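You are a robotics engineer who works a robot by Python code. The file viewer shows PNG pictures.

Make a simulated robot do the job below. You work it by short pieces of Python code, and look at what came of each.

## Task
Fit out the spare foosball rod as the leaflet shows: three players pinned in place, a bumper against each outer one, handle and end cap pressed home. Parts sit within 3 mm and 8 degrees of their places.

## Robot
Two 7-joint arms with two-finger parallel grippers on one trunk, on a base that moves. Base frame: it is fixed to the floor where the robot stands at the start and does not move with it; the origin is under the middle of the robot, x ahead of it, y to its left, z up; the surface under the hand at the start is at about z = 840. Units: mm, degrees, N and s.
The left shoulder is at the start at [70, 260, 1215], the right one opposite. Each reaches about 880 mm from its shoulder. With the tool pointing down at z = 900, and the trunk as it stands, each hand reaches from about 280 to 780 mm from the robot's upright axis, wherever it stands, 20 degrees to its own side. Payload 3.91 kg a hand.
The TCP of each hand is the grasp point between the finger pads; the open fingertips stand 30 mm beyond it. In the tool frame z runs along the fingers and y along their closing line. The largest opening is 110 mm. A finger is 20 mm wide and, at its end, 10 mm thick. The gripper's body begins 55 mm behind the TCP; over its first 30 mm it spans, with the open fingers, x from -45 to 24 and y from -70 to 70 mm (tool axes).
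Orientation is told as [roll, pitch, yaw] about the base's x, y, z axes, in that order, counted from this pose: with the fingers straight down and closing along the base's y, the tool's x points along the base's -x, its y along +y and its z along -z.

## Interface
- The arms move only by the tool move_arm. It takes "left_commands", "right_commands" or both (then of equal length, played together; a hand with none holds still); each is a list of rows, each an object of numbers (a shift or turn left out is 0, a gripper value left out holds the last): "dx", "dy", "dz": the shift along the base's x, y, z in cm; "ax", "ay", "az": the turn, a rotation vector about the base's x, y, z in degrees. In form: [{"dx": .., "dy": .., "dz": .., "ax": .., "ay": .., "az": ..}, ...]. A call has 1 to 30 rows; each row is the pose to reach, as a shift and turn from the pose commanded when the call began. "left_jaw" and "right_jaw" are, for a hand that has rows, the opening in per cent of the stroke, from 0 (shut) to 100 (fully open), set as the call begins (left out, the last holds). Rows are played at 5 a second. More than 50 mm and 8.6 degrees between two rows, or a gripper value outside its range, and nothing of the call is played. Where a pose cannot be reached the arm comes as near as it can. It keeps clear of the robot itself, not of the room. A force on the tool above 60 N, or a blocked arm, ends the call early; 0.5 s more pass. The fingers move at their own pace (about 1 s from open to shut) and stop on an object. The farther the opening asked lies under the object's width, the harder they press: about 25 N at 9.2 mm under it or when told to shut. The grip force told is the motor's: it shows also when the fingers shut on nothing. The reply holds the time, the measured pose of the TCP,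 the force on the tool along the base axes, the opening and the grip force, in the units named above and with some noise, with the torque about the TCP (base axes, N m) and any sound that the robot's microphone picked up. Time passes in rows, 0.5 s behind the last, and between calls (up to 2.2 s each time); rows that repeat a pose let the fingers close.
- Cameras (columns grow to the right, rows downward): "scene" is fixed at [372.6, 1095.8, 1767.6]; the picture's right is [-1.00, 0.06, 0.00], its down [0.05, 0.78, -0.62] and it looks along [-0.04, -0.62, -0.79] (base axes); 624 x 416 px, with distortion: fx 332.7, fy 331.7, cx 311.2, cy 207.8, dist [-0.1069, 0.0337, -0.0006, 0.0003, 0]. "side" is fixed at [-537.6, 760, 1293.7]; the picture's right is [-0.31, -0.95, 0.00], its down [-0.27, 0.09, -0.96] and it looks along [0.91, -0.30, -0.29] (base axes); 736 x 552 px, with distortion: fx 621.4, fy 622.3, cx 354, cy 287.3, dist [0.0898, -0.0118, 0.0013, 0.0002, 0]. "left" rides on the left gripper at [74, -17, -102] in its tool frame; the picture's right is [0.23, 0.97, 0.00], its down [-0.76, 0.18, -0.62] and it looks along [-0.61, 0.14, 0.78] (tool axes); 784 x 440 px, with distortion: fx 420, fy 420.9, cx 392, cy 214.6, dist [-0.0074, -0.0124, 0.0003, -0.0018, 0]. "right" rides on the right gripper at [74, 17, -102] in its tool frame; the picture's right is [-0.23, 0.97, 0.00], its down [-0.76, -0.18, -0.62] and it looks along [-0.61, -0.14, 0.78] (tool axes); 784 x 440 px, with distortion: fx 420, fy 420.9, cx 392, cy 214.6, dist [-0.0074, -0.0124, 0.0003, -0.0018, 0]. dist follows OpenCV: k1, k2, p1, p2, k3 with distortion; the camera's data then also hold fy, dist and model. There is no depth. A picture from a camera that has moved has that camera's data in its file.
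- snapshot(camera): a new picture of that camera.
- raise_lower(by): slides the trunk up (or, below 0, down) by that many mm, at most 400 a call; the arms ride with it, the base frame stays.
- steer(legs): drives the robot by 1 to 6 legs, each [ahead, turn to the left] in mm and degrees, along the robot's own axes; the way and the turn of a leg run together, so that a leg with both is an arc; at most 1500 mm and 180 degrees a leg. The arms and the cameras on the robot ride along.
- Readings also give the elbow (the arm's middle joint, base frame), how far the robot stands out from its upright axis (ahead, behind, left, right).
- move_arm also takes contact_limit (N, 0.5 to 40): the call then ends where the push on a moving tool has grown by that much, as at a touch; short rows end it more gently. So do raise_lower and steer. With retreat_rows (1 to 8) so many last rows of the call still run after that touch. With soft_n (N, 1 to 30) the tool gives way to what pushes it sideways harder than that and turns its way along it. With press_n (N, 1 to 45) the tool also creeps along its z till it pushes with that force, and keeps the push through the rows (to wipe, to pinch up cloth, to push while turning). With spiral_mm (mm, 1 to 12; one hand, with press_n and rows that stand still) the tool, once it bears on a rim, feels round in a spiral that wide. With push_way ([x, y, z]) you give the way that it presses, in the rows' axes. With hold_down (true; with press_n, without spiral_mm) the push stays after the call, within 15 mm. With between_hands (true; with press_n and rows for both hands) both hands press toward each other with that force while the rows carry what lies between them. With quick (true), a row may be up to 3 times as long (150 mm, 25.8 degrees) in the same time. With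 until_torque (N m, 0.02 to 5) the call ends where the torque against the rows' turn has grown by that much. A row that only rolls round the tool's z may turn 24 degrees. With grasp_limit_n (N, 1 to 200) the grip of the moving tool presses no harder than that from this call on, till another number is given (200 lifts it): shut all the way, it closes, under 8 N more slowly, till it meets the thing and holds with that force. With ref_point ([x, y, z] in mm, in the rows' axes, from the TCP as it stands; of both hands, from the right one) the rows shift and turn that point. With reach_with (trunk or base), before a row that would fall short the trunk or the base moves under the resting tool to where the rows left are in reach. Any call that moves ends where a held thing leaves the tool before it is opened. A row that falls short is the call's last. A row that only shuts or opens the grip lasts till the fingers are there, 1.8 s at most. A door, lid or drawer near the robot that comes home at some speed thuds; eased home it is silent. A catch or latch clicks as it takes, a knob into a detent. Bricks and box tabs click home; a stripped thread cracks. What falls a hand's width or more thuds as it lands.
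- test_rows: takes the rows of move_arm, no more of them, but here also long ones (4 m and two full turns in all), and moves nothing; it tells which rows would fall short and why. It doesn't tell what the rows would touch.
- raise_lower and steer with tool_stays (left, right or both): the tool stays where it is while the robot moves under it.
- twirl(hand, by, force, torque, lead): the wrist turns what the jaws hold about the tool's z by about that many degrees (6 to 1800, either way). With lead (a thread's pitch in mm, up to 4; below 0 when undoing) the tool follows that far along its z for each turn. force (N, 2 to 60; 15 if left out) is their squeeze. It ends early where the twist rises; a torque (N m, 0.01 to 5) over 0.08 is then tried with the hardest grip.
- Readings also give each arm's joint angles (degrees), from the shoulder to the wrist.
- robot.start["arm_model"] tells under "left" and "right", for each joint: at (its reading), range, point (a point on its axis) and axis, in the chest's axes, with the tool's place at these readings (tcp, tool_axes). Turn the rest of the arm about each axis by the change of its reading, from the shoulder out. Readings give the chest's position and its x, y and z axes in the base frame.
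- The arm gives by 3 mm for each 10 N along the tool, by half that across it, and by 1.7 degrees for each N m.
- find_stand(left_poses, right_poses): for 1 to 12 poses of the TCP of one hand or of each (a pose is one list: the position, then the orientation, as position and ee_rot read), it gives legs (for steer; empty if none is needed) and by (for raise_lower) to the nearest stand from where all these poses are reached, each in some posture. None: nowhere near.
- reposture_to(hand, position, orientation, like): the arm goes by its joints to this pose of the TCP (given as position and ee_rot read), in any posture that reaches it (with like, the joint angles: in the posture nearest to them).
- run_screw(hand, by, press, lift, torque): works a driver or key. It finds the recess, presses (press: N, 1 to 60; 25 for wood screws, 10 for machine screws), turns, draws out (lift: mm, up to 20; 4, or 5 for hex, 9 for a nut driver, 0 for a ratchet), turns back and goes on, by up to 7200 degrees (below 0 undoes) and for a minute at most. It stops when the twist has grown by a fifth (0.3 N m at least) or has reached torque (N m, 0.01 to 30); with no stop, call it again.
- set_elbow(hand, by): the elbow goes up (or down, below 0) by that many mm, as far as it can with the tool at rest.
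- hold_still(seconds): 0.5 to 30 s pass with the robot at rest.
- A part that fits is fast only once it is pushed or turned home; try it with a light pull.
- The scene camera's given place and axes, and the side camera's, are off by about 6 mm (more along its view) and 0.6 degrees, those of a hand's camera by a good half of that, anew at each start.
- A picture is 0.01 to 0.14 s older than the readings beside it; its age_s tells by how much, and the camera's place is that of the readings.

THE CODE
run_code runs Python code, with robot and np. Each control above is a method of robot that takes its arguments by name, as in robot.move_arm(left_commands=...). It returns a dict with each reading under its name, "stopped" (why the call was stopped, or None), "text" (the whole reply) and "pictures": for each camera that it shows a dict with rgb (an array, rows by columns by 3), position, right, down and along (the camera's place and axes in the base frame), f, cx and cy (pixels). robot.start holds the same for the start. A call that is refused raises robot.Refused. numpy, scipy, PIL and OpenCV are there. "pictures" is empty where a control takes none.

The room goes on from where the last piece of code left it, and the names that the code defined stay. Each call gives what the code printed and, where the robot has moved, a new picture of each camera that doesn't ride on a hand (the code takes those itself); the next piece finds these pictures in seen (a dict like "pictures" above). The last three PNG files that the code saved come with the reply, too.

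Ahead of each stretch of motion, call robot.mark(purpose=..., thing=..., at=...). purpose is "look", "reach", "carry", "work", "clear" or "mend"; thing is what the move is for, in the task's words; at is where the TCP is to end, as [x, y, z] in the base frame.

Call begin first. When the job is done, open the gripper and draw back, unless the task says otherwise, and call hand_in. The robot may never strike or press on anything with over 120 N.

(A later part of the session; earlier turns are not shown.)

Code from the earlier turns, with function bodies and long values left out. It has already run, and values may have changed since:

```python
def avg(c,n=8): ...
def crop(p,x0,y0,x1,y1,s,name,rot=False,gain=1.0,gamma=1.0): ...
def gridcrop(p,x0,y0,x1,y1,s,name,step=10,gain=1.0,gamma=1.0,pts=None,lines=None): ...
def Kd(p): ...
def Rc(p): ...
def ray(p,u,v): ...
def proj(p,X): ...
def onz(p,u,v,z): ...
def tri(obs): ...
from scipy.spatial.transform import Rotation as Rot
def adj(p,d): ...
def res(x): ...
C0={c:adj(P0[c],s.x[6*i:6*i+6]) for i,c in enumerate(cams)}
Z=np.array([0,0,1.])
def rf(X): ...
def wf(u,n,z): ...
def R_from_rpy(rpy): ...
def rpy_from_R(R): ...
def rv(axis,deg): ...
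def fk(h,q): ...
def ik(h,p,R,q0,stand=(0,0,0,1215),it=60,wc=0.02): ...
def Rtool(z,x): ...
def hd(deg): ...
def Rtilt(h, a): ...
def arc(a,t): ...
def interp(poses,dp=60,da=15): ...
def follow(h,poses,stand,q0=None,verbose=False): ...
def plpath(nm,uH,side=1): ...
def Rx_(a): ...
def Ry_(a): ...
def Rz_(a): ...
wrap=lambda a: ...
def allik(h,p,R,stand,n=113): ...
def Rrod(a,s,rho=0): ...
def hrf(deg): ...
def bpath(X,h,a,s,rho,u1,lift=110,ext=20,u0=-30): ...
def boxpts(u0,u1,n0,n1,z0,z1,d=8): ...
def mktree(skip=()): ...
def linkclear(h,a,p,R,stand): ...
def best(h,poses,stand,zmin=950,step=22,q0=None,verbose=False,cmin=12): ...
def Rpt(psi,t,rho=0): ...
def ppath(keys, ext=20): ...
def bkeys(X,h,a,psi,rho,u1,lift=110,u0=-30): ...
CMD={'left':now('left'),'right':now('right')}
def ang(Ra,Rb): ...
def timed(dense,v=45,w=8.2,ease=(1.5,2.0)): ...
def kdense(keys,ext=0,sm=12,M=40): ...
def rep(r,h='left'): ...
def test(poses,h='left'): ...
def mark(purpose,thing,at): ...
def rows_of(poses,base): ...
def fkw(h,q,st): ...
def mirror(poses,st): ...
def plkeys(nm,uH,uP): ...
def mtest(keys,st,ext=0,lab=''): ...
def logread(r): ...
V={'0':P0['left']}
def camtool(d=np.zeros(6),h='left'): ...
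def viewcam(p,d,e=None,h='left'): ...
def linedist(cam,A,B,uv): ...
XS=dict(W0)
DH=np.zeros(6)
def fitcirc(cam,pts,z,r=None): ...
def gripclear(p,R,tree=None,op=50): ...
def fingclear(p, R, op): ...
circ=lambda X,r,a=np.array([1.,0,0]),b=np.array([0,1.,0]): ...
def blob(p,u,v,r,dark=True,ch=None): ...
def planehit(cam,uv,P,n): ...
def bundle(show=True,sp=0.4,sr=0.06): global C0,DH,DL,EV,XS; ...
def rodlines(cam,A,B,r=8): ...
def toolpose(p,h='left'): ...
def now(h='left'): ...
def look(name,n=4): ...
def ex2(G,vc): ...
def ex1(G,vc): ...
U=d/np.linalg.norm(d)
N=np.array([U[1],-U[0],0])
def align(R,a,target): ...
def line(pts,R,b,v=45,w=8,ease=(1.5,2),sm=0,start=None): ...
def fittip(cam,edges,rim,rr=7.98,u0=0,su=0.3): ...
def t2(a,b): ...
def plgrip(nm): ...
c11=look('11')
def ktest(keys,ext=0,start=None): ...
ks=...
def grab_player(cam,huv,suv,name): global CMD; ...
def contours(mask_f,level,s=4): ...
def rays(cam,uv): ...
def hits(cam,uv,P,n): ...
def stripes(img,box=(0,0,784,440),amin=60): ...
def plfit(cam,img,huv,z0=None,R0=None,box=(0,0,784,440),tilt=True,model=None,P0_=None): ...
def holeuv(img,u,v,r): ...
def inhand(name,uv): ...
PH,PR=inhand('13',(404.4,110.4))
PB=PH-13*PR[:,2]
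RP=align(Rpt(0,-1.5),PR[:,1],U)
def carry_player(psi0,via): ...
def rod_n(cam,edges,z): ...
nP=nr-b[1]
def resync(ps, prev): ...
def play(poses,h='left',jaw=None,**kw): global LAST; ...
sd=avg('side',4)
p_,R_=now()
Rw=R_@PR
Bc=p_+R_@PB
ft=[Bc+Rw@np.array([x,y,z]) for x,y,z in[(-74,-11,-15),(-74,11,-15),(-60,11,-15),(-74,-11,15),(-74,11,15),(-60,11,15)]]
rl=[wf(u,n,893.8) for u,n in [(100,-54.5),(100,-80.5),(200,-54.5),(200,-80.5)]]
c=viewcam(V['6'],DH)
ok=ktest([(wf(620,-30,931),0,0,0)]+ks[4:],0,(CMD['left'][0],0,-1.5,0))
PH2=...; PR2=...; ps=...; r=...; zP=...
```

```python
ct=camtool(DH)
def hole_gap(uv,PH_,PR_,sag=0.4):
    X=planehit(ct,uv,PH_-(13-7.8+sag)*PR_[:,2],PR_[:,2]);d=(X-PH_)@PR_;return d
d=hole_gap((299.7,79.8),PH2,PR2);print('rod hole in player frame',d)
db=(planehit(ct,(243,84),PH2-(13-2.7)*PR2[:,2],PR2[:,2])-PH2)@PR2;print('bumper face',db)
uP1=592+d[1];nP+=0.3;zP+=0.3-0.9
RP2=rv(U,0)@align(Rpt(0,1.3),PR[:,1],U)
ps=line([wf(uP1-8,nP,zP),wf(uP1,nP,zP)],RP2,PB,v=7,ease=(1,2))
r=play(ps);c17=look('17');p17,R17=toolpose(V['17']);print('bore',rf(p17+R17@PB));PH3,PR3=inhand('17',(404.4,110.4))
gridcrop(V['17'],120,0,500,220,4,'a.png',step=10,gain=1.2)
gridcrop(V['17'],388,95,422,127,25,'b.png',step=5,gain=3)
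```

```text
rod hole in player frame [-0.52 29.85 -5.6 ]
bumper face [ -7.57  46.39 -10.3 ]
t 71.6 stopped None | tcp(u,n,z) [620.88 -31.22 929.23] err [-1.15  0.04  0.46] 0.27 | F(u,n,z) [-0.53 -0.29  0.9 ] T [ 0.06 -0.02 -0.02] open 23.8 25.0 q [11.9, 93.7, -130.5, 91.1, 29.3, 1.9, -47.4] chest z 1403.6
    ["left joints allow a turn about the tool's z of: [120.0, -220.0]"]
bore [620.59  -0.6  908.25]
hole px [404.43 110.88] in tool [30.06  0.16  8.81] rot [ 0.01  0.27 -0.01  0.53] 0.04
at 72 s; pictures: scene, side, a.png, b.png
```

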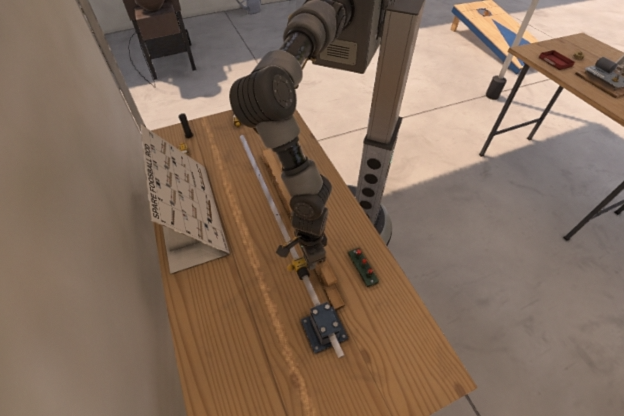

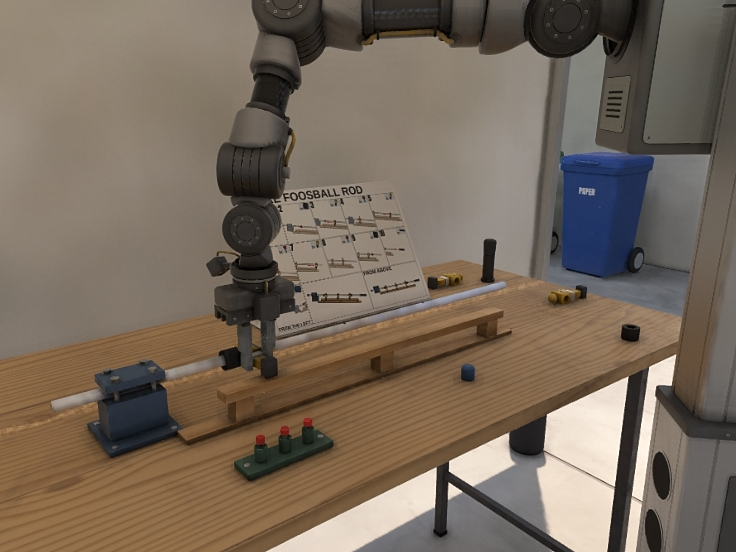

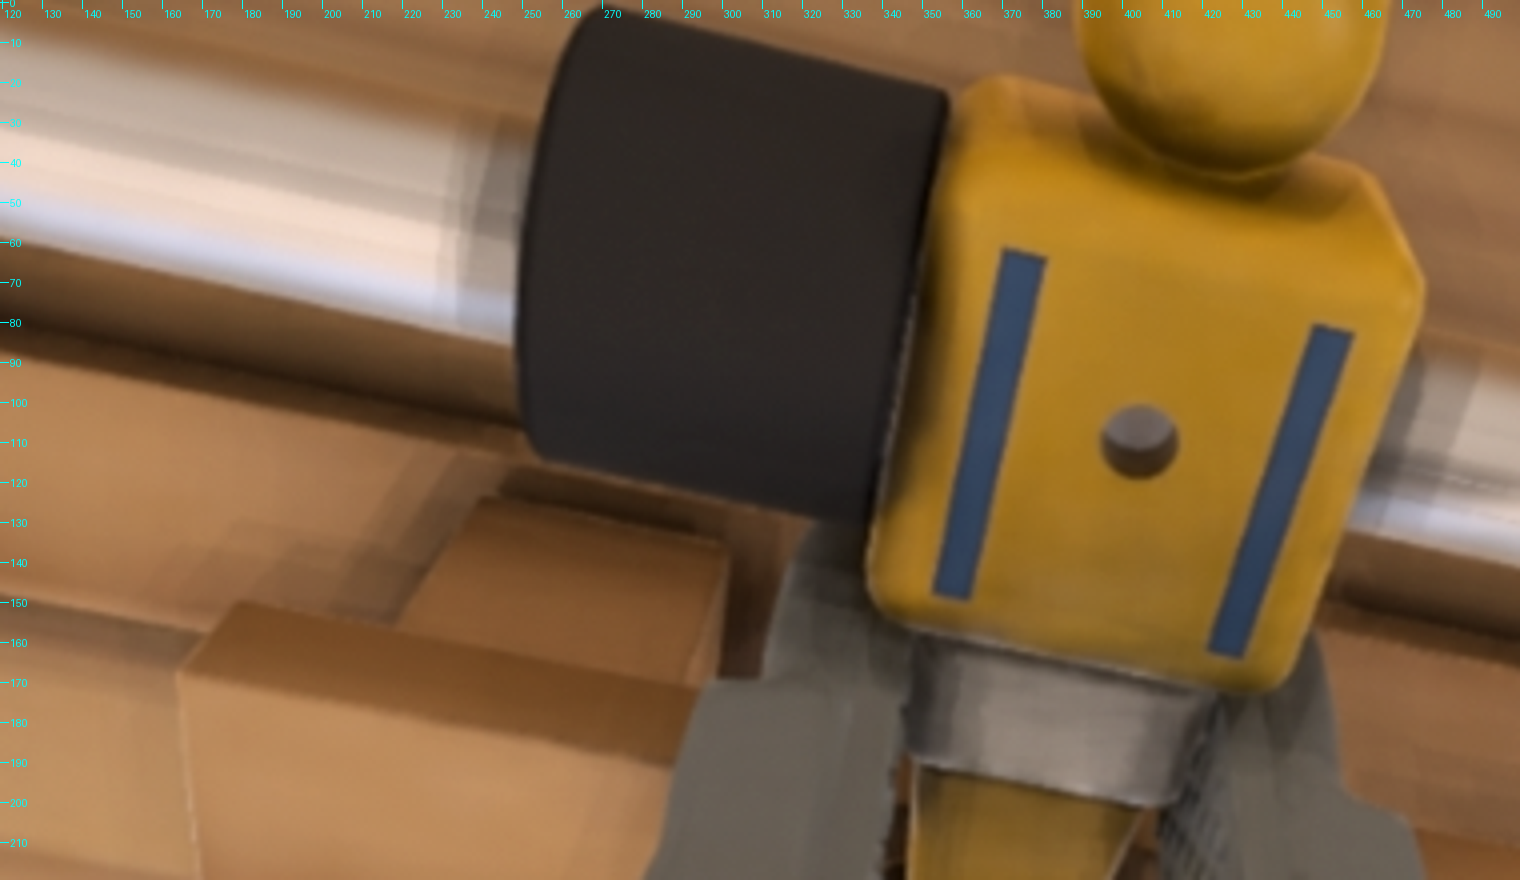

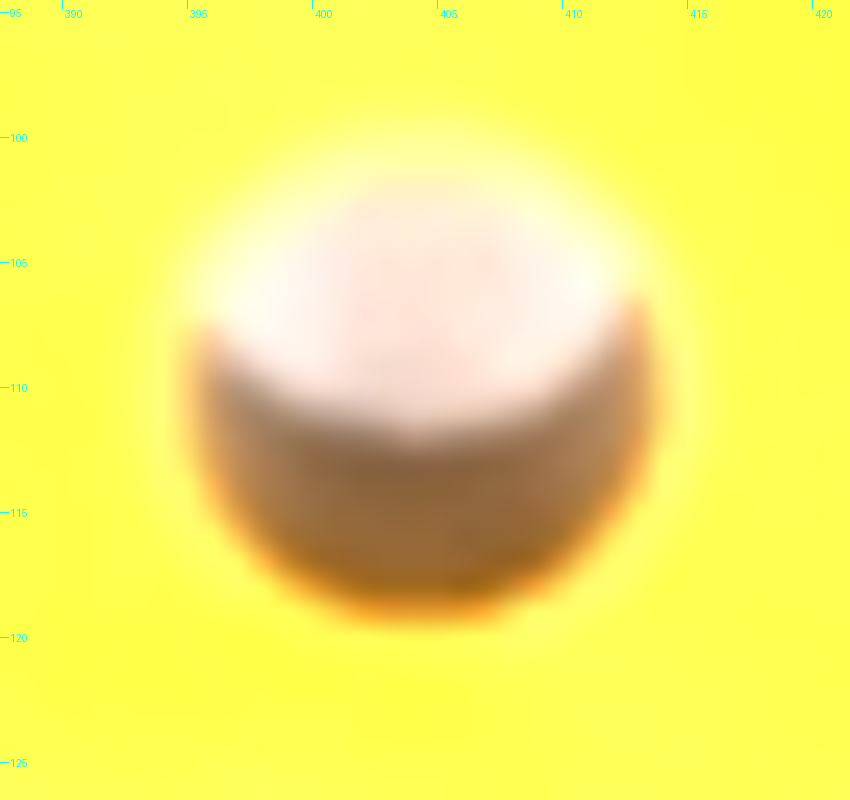

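```python
for n in ('pin1','pin2','pin3'): print(rf(XS[n]))
def kmove(keys,ext=0,sm=9,**kw):
    # keys as for kdense; starts at the commanded pose
    D=kdense(keys,ext,sm=sm);p_,R_=CMD['left'];d0=Rot.from_matrix(R_@D[0][1].T).as_rotvec();dp=p_-D[0][0];n=min(len(D),40)
    D=[(p+dp*max(0,1-i/n),Rot.from_rotvec(d0*max(0,1-i/n)).as_matrix()@R) for i,(p,R) in enumerate(D)]
    return timed(D,**kw)
p_=CMD['left'][0];pin=XS['pin1'].copy();pin[2]=933
mark('clear','player',p_+50*Z)
r=play([CMD['left']],jaw=40)
c18=look('18')
ps=kmove([(p_,0,1.3,0),(p_+52*Z,0,0.5,0),(pin+45*Z,0,0,0),(pin,0,0,0)],ease=(2.5,2.5),v=40)
print(len(ps),[min(gripclear(*q,op=40)[:5]) for q in ps])
mark('reach','pin',pin-32*Z)
r=play(ps);c19=look('19')
gridcrop(V['18'],220,0,540,220,4,'a.png',step=10,gain=1.2)
gridcrop(V['19'],240,40,640,260,4,'b.png',step=10,gain=1.4,pts=proj(c19,[XS['pin1'],XS['pin2'],XS['pin3']]))
```

```text
[ 707.55 -190.74  880.33]
[ 671.88 -190.68  880.8 ]
[ 635.67 -190.21  880.28]
t 72.3 stopped None | tcp(u,n,z) [621.67 -31.89 929.15] err [-0.36 -0.62  0.38] 0.44 | F(u,n,z) [ 0.04 -0.41 -1.  ] T [-0.02 -0.02  0.  ] open 39.9 0.0 q [11.9, 93.5, -130.6, 90.9, 29.5, 1.9, -47.3] chest z 1402.5
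    ["left joints allow a turn about the tool's z of: [120.0, -220.0]"]
9 [16, 24, 54, 56, 66, 66, 52, 29, 21]
t 74.5 stopped None | tcp(u,n,z) [ 707.52 -191.45  931.87] err [-0.04 -0.71 -1.13] 0.18 | F(u,n,z) [-1.04 -0.37 -0.1 ] T [-0.01 -0.03 -0.01] open 39.9 0.1 q [-35.1, 72.6, -121.6, 74.7, 65.3, -8.1, -41.8] chest z 1403.1
    ["left joints allow a turn about the tool's z of: [130.0, -220.0]"]
at 75 s; pictures: scene, side, a.png, b.png
```

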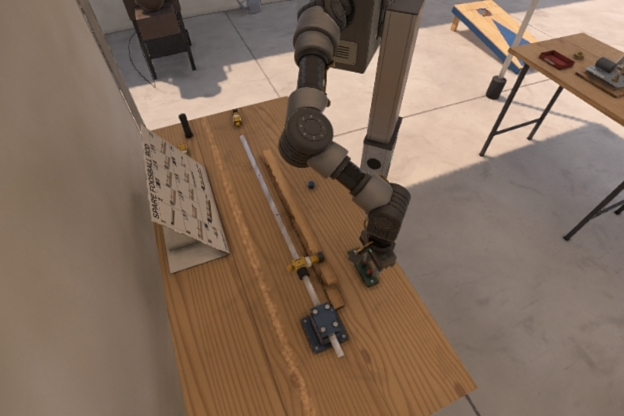

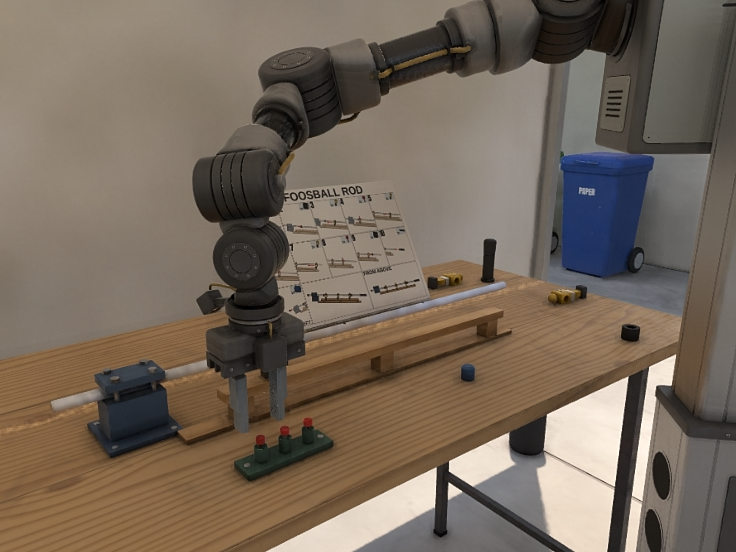

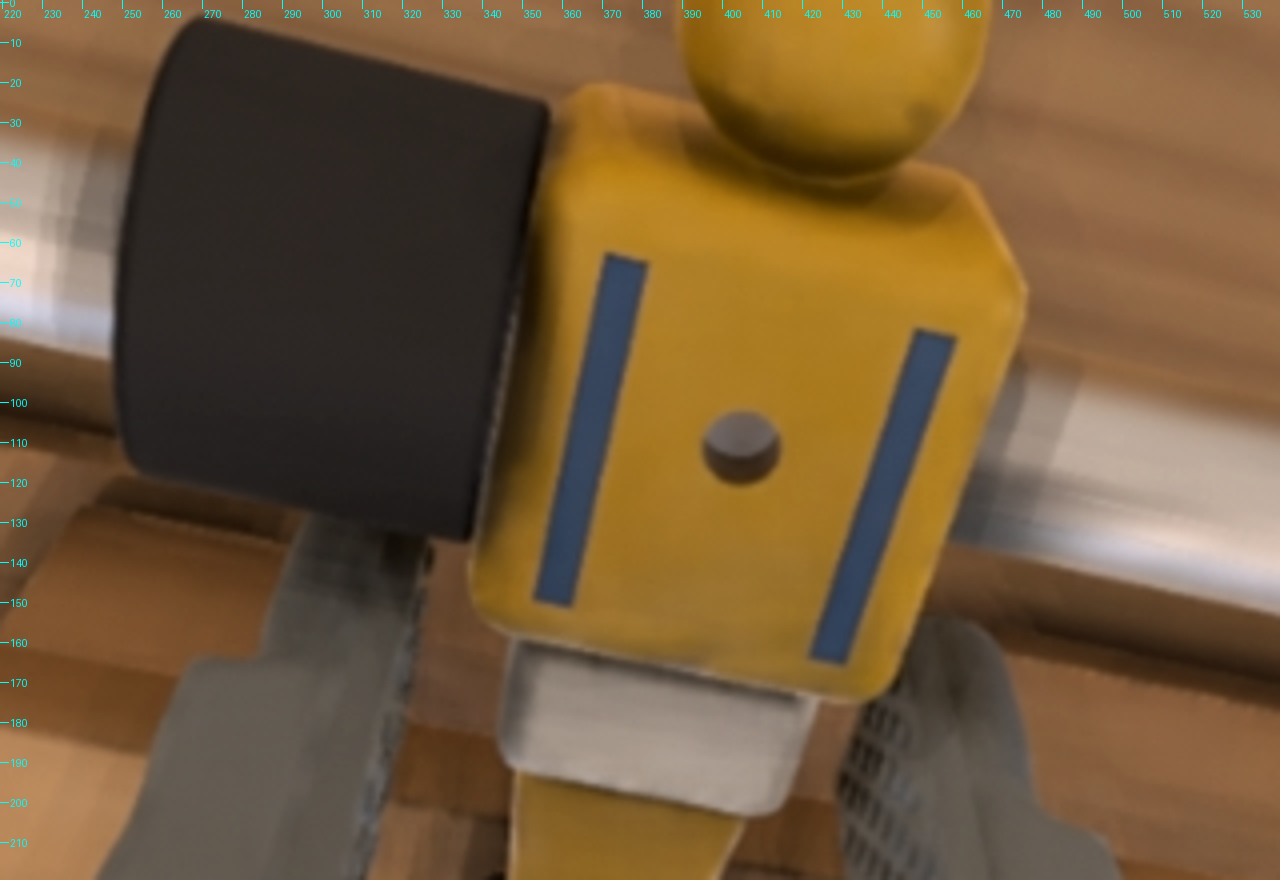

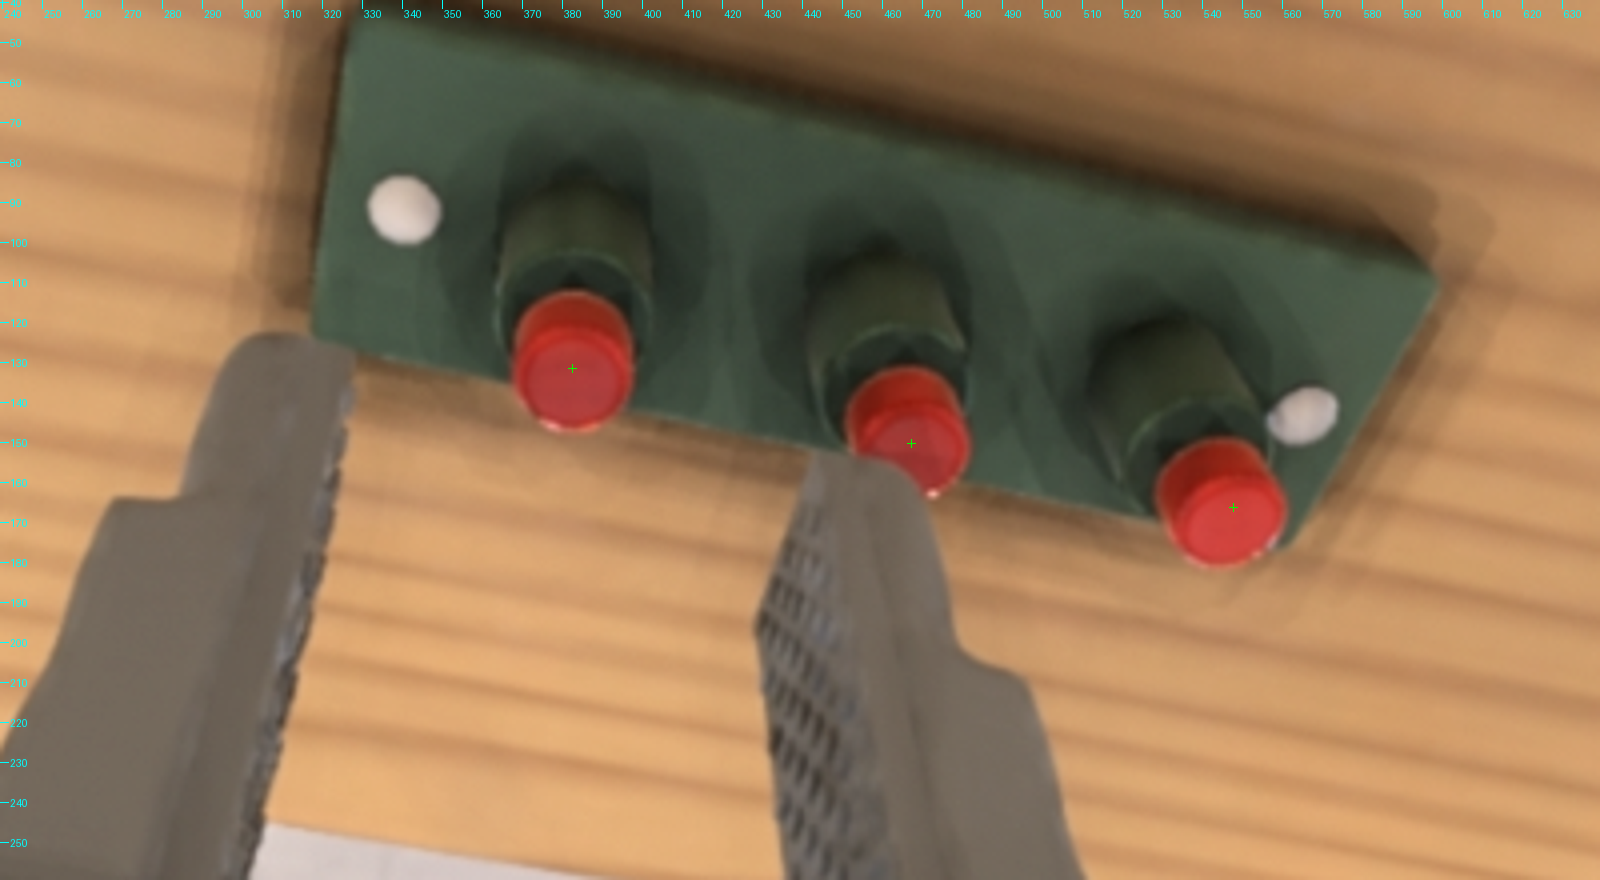

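```python
sd=avg('side',6)
X,e=tri([(c19,382.7,133.7),(C0['side'],260,436.3)]);print('top',rf(X),e)
for z in (880,881,882): print(z,rf(onz(c19,382.7,133.7,z)),'dia',np.linalg.norm(onz(c19,368,131,z)-onz(c19,397.5,135,z)))
lines=[proj(C0['side'],circ(np.r_[X[:2],z],6.5)) for z in (880.5,870.5)]
gridcrop(sd,245,410,320,470,20,'a.png',step=5,gain=1.5,lines=lines)
lines=[proj(c19,circ(np.r_[onz(c19,382.7,133.7,880.5)[:2],z],6.4)) for z in (880.5,870.5)]
gridcrop(V['19'],355,75,415,155,14,'b.png',step=5,gain=1.8,lines=lines)
```

```text
top [ 707.51 -191.27  880.93] [array([-0.3, -0.2]), array([ 0.1, -0. ])]
880 [ 707.26 -191.82  880.  ] dia 11.934193577734131
881 [ 707.36 -191.31  881.  ] dia 11.85574456877654
882 [ 707.46 -190.79  882.  ] dia 11.777295559818832
at 75 s; pictures: a.png, b.png
```

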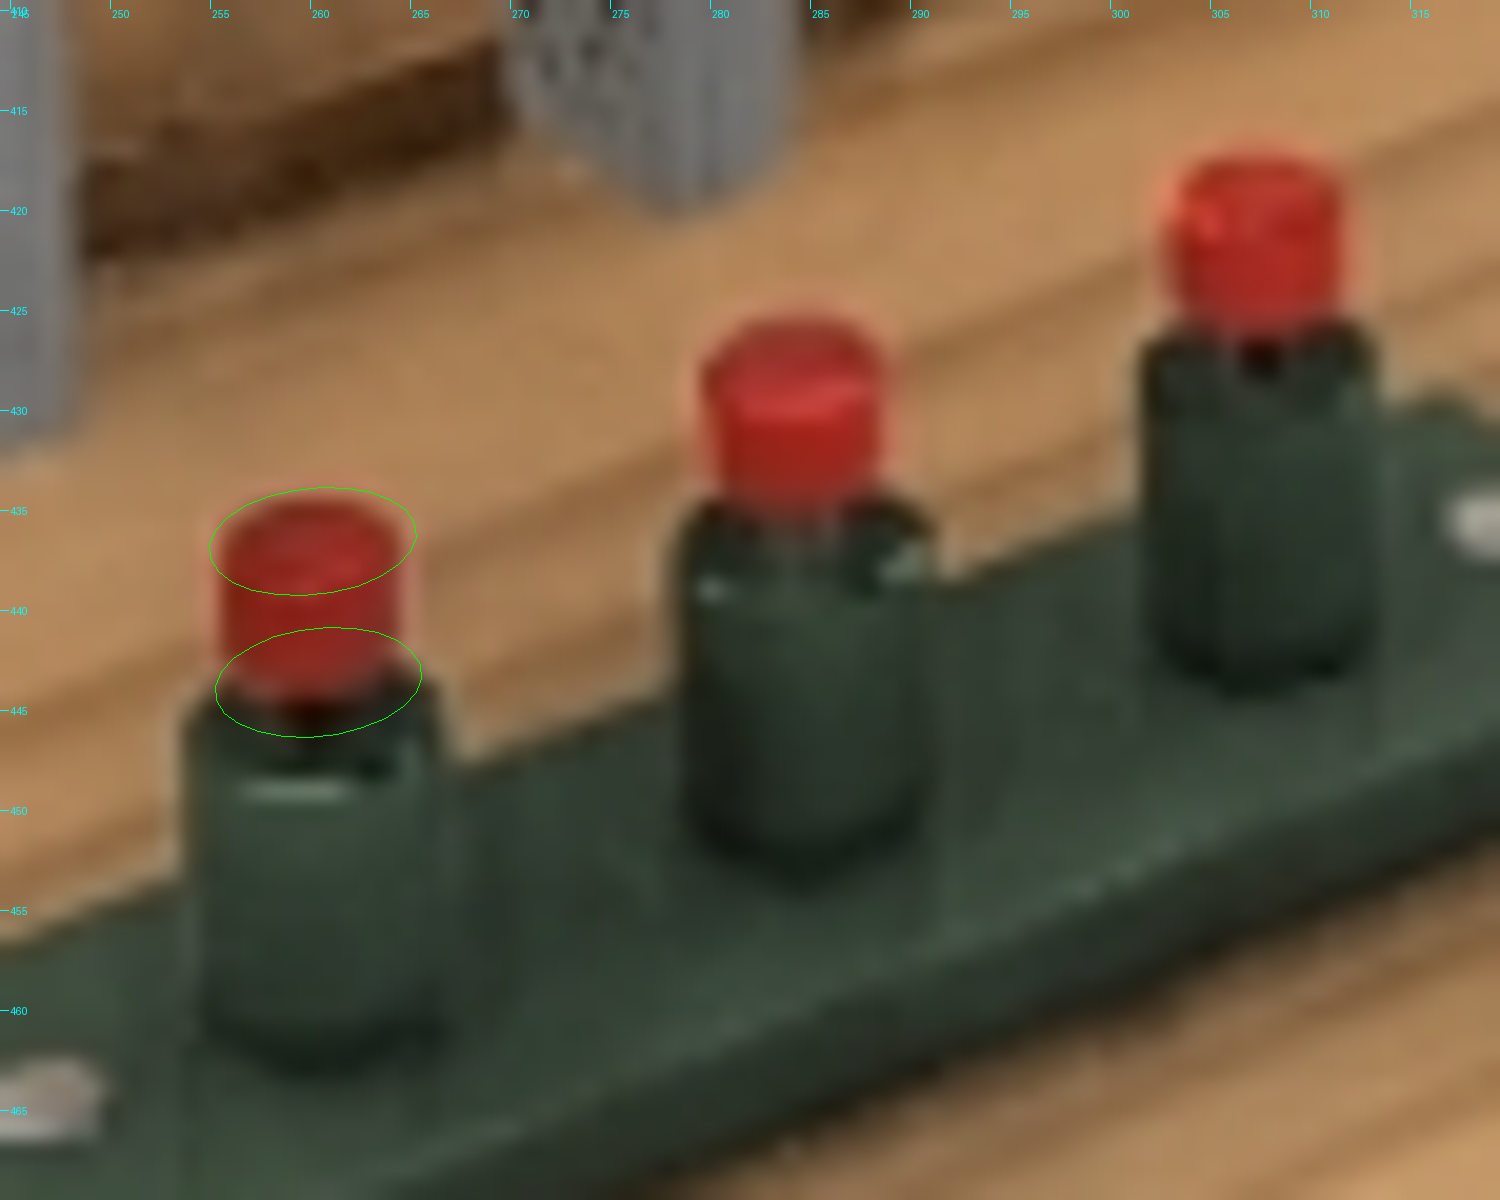

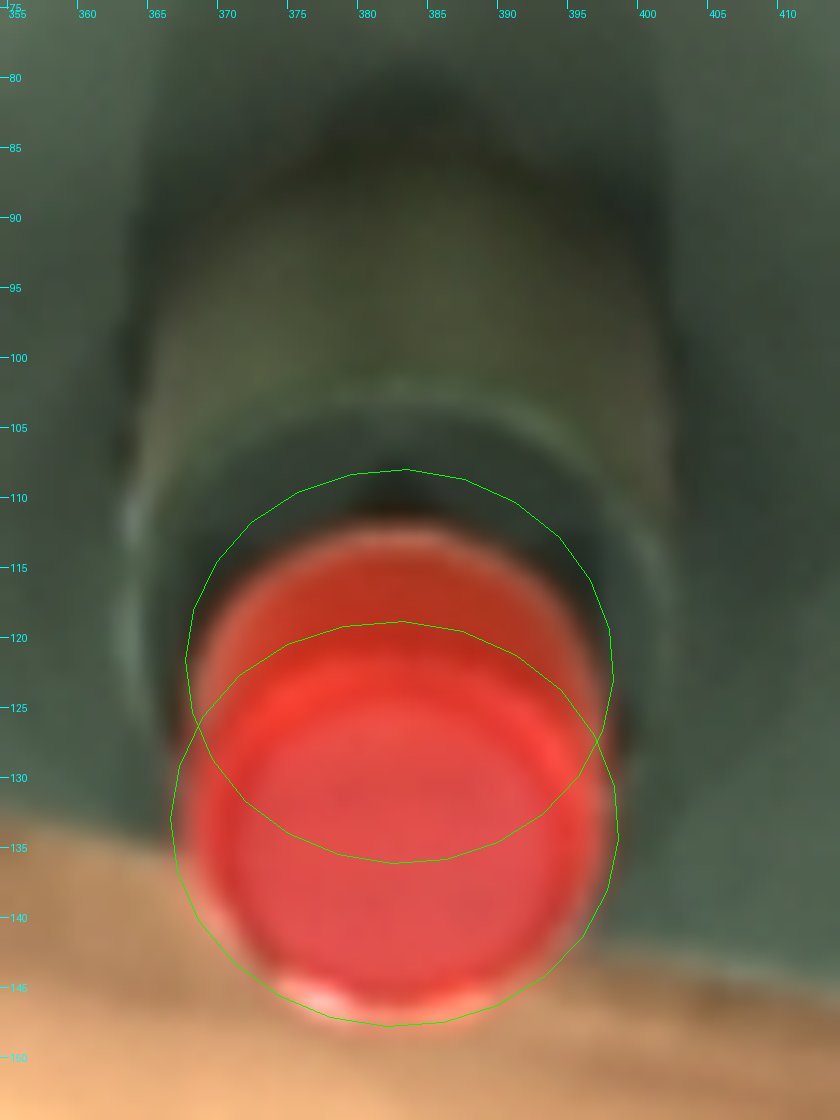

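```python
def grab_pin(cam,uv,name,ztop=881):
    X=onz(cam,*uv,ztop-0.3);p_,R_=now();off=CMD['left'][0]-p_;print('pin',rf(X),'off',off@np.array([U,N,Z]).T)
    g=X.copy();g[2]=902.9;g=g+0.6*off
    ps=line([g+14*Z,g],Rpt(0,0),np.zeros(3),v=8,sm=5,ease=(1.2,2))
    r=play(ps,jaw=24)
    if r['stopped']: return
    r=play([ps[-1]],jaw=0)
    return look(name)
c20=grab_pin(c19,(382.7,134.0),'20')
gridcrop(V['20'],320,100,450,230,8,'a.png',step=5,gain=1.6)
gridcrop(avg('side',4),230,395,320,470,14,'b.png',step=5,gain=1.5)
```

```text
pin [ 707.31 -191.59  880.7 ] off [0.04 0.71 1.13]
t 76.0 stopped None | tcp(u,n,z) [ 705.32 -190.82  902.94] err [-2.01  0.35 -0.64] 0.19 | F(u,n,z) [-0.56 -0.52 -0.3 ] T [ 0.03 -0.02  0.  ] open 24.1 0.0 q [-34.0, 69.8, -120.0, 70.5, 62.0, -7.9, -39.5] chest z 1403.0
    ["left joints allow a turn about the tool's z of: [140.0, -220.0]"]
t 76.8 stopped None | tcp(u,n,z) [ 706.36 -191.96  902.71] err [-0.97 -0.79 -0.87] 0.19 | F(u,n,z) [-0.29  0.22  0.9 ] T [-0.01 -0.01 -0.03] open 10.9 25.0 q [-34.1, 69.7, -120.0, 70.2, 62.0, -7.9, -39.4] chest z 1403.0
    ["left joints allow a turn about the tool's z of: [140.0, -220.0]"]
at 77 s; pictures: scene, side, a.png, b.png
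```

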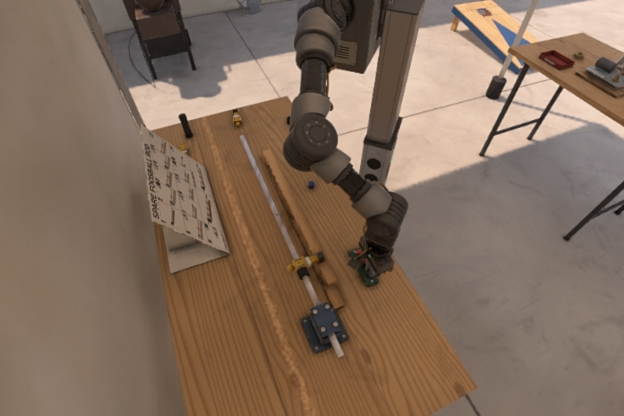

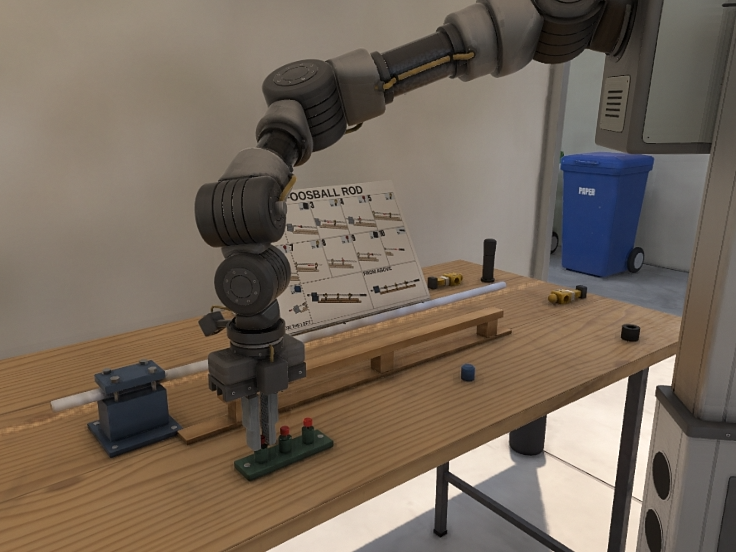

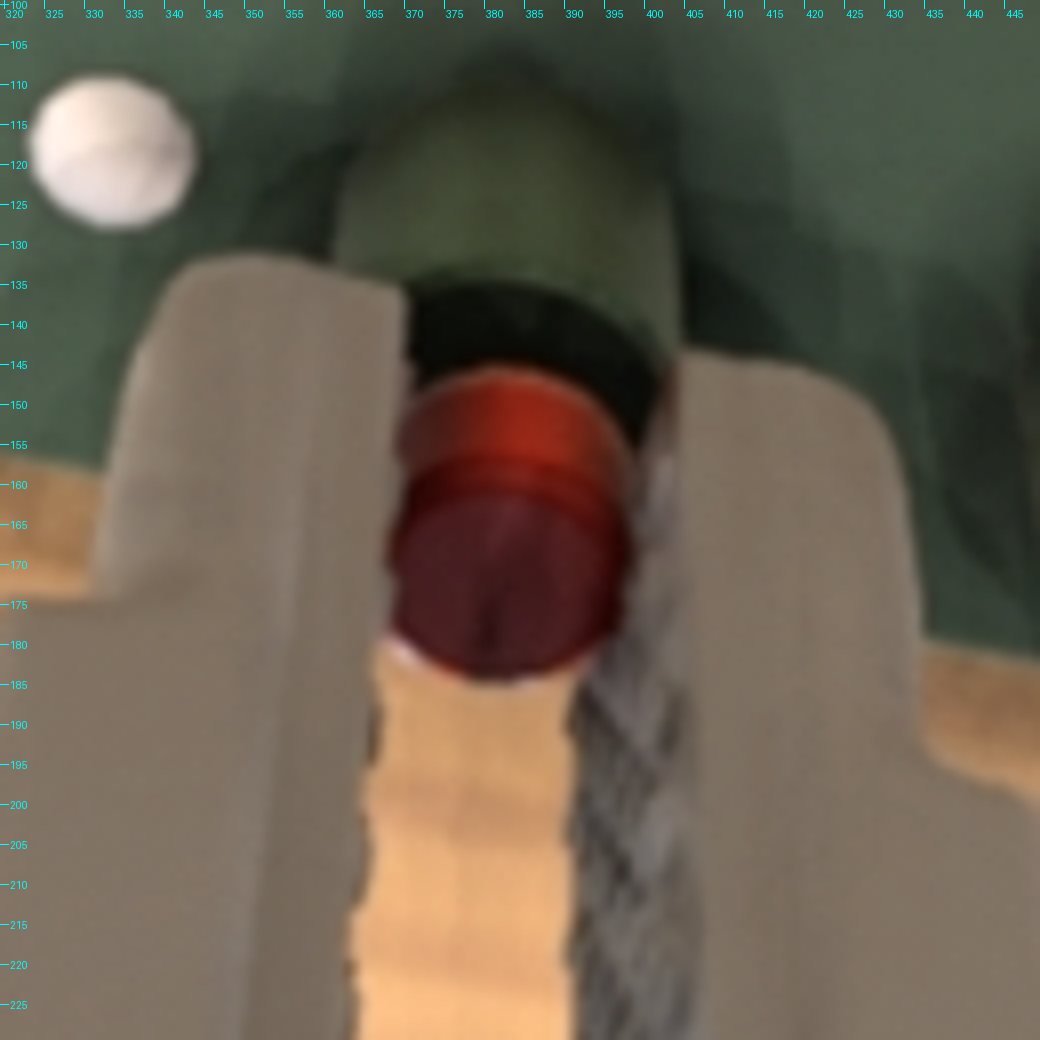

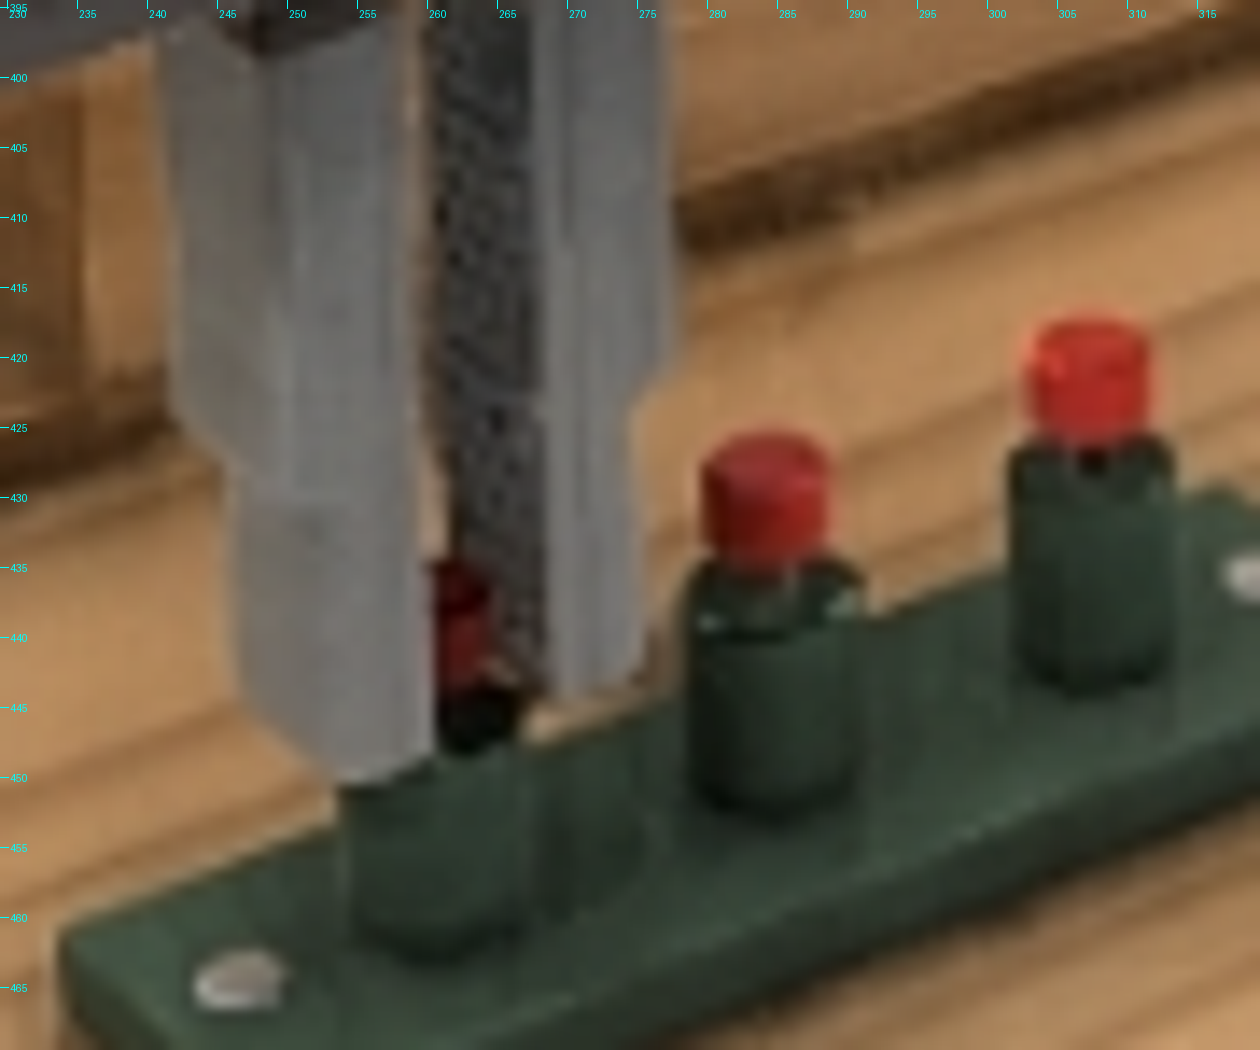

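```python
p_=CMD['left'][0];hov=wf(620.5,-0.8,995)
ps=kmove([(p_,0,0,0),(p_+40*Z,0,0,0),(p_+95*Z+10*N,0,0,0),(hov+12*Z-15*N,0,0,0),(hov,0,0,0)],sm=7,ease=(4,3),v=38)
print([np.round(rf(q[0])).tolist() for q in ps])
mark('carry','pin',wf(620,0,952))
r=play(ps);c21=look('21',6)
gridcrop(V['21'],300,20,480,200,7,'a.png',step=5,gain=1.3)
sd=avg('side',6);gridcrop(sd,215,300,295,385,14,'b.png',step=5,gain=1.5)
```

```text
[[707.0, -191.0, 908.0], [707.0, -191.0, 921.0], [707.0, -191.0, 942.0], [707.0, -186.0, 972.0], [700.0, -167.0, 996.0], [684.0, -137.0, 1001.0], [668.0, -107.0, 1002.0], [652.0, -76.0, 1004.0], [636.0, -46.0, 1005.0], [624.0, -20.0, 1005.0], [620.0, -5.0, 999.0], [620.0, -1.0, 995.0]]
t 79.7 stopped None | tcp(u,n,z) [620.65  -1.76 992.58] err [ 0.15 -0.96 -2.42] 0.27 | F(u,n,z) [ 0.43  0.58 -0.5 ] T [0.02 0.02 0.01] open 10.9 25.5 q [-23.2, 102.2, -99.2, 95.1, 32.5, 6.9, -43.8] chest z 1403.1
    ["left joints allow a turn about the tool's z of: [130.0, -220.0]"]
at 80 s; pictures: scene, side, a.png, b.png
```

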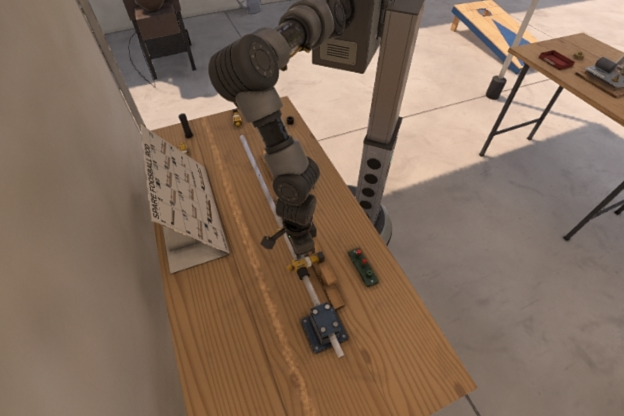

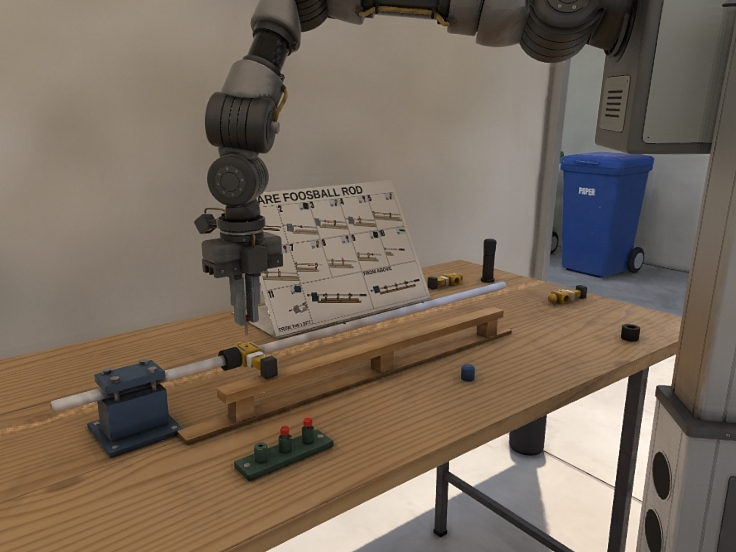

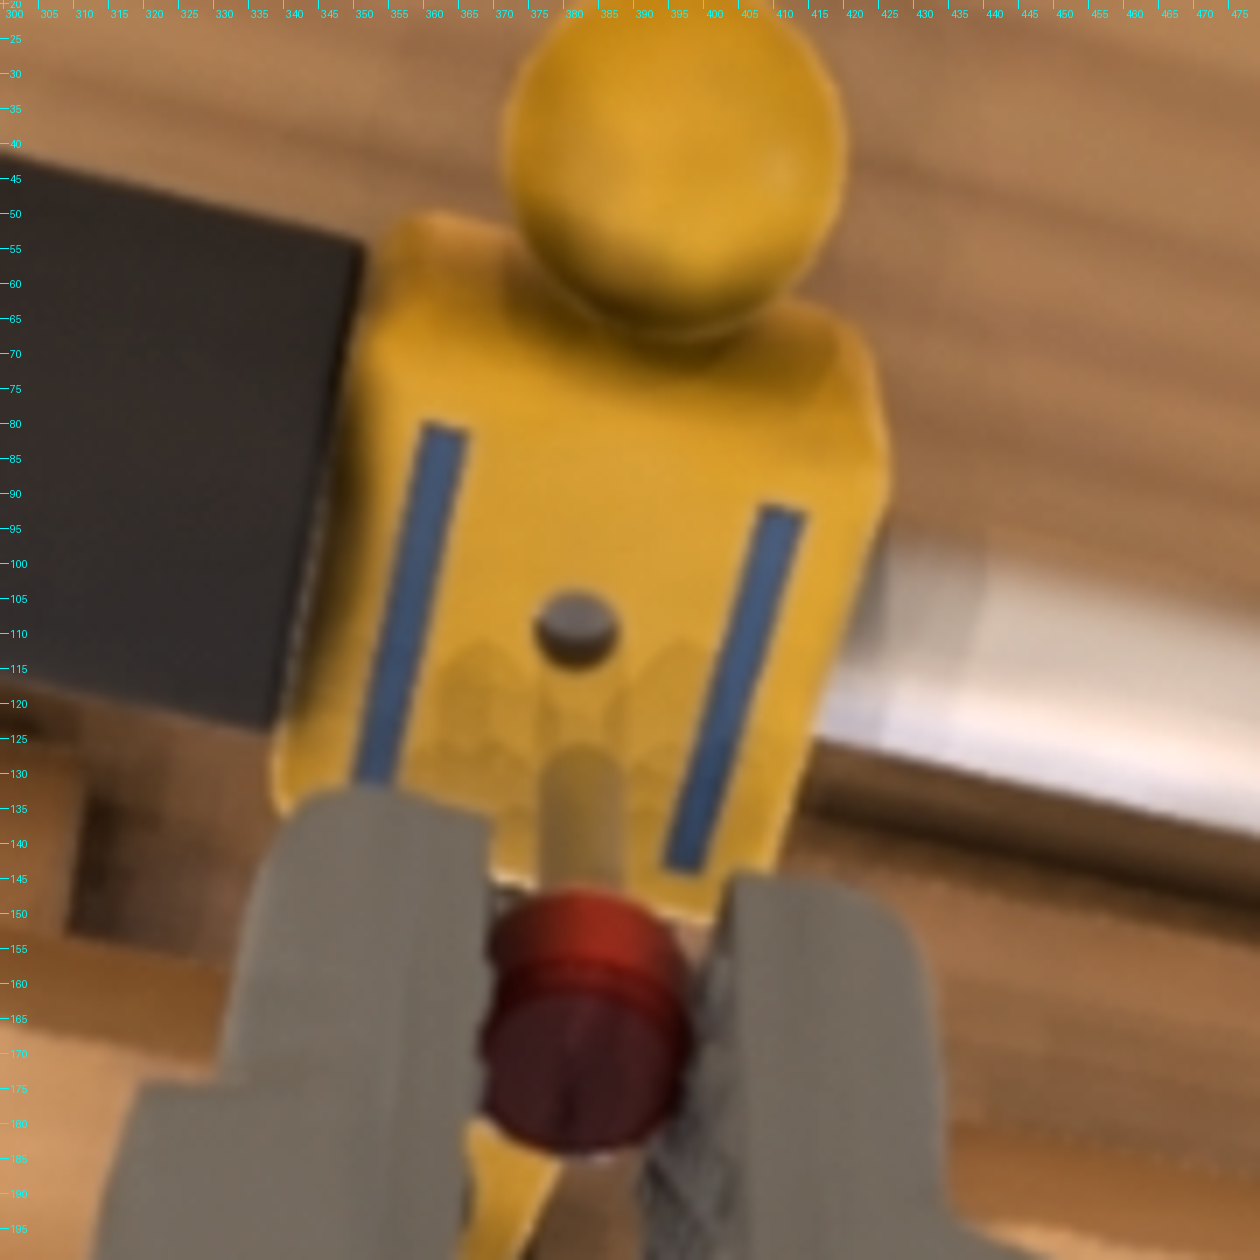

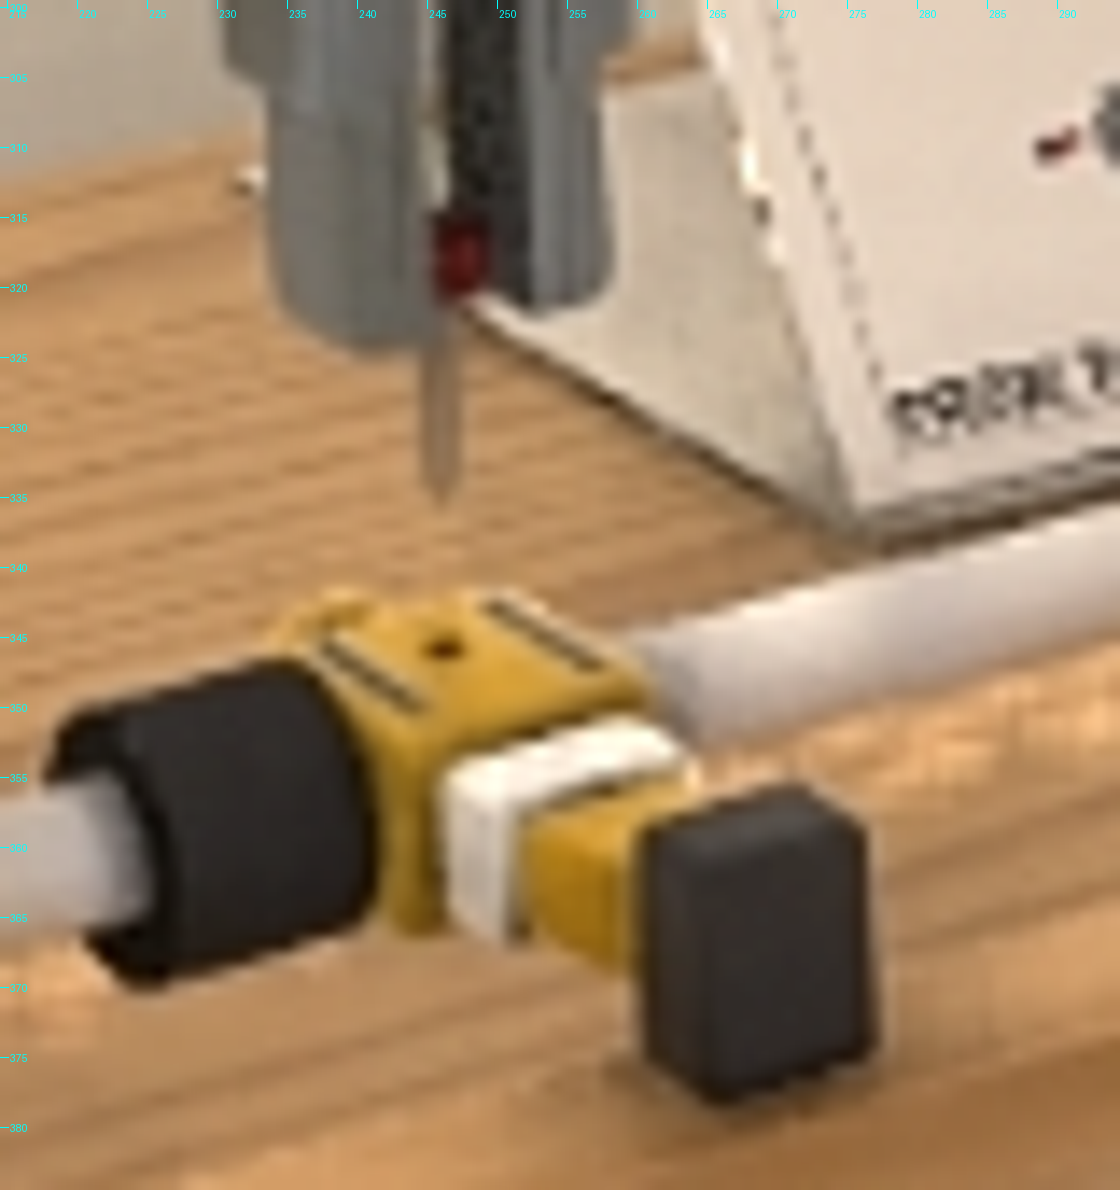

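```python
p21,R21=toolpose(V['21'])
T,e=tri([(c21,382.6,126.6),(C0['side'],246,335.8)]);print('tip',rf(T),e,'tool',(T-p21)@R21)
H,e=tri([(c21,381.8,109.7),(C0['side'],246.2,345.9)]);print('hole',rf(H),e,'tool',(H-p21)@R21)
Ht,e=tri([(c21,381.7,171.3),(C0['side'],245.8,315.3)]);print('head top',rf(Ht),e,'tool',(Ht-p21)@R21)
P,R,x,e=plfit(c21,V['21'],np.array([381.8,109.7]),R0=np.array([N,U,Z]).T,P0_=H);print('by stripes',rf(P),x,e)
for z in (21,22,23): print('head top at',z,planehit(ct,(381.7,171.3),np.array([0,0,z]),Z))
for z in (53,55,57): print('tip at',z,planehit(ct,(382.6,126.6),np.array([0,0,z]),Z))
print('head dia',np.linalg.norm(planehit(ct,(376.5,136),np.array([0,0,46]),Z)-planehit(ct,(388.9,137),np.array([0,0,46]),Z)))
```

```text
tip [621.05  -0.52 937.14] [array([-0.9, -0.7]), array([ 0.3, -0.1])] tool [ 1.24 -0.65 55.43]
hole [621.63  -0.84 920.51] [array([-1.1, -0.8]), array([ 0.4, -0.1])] tool [ 0.92 -1.3  72.06]
head top [620.39  -0.8  970.68] [array([0.3, 0.3]), array([-0.1,  0. ])] tool [ 0.96  0.16 21.9 ]
by stripes [621.06  -1.17 920.38] [-0.05 -1.05 -0.3   0.85] 0.067
head top at 21 [ 1.6  -0.09 21.  ]
head top at 22 [ 0.98  0.03 22.  ]
head top at 23 [ 0.35  0.16 23.  ]
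tip at 53 [ 2.21 -0.44 53.  ]
tip at 55 [ 1.23 -0.25 55.  ]
tip at 57 [ 0.25 -0.06 57.  ]
head dia 4.819763889928465
at 80 s; pictures: none, as the robot has not moved
```

```python
mark('work','pin',wf(620.5,-1.8,951.5))
p_=CMD['left'][0];q=p_+0.15*U-0.35*N
ps=line([q-6*Z,q-42*Z],CMD['left'][1],np.zeros(3),v=4.5,ease=(1,1.5))
r=play(ps,contact_limit=8);c22=look('22')
gridcrop(V['22'],300,60,480,240,6,'a.png',step=5,gain=1.3)
sd=avg('side',4);gridcrop(sd,215,300,295,385,12,'b.png',step=5,gain=1.5)
```

```text
t 82.5 stopped stopped in row 11 (left hand): the force on the tool changed by as much as was asked; the commanded pose now lies on the row's line, as far along as the tool got | tcp(u,n,z) [619.53  -1.82 958.49] err [-1.12 -0.67  0.  ] 0.22 | F(u,n,z) [ 1.02 -0.49  0.  ] T [ 0.03  0.01 -0.01] open 10.9 24.6 q [-22.3, 97.8, -96.9, 91.3, 29.4, 6.2, -43.5] chest z 1401.9
    ["left joints allow a turn about the tool's z of: [130.0, -220.0]", "stopped in row 11 (left hand): the force on the tool changed by as much as was asked; the commanded pose now lies on the row's line, as far along as the tool got"]
at 83 s; pictures: scene, side, a.png, b.png
```

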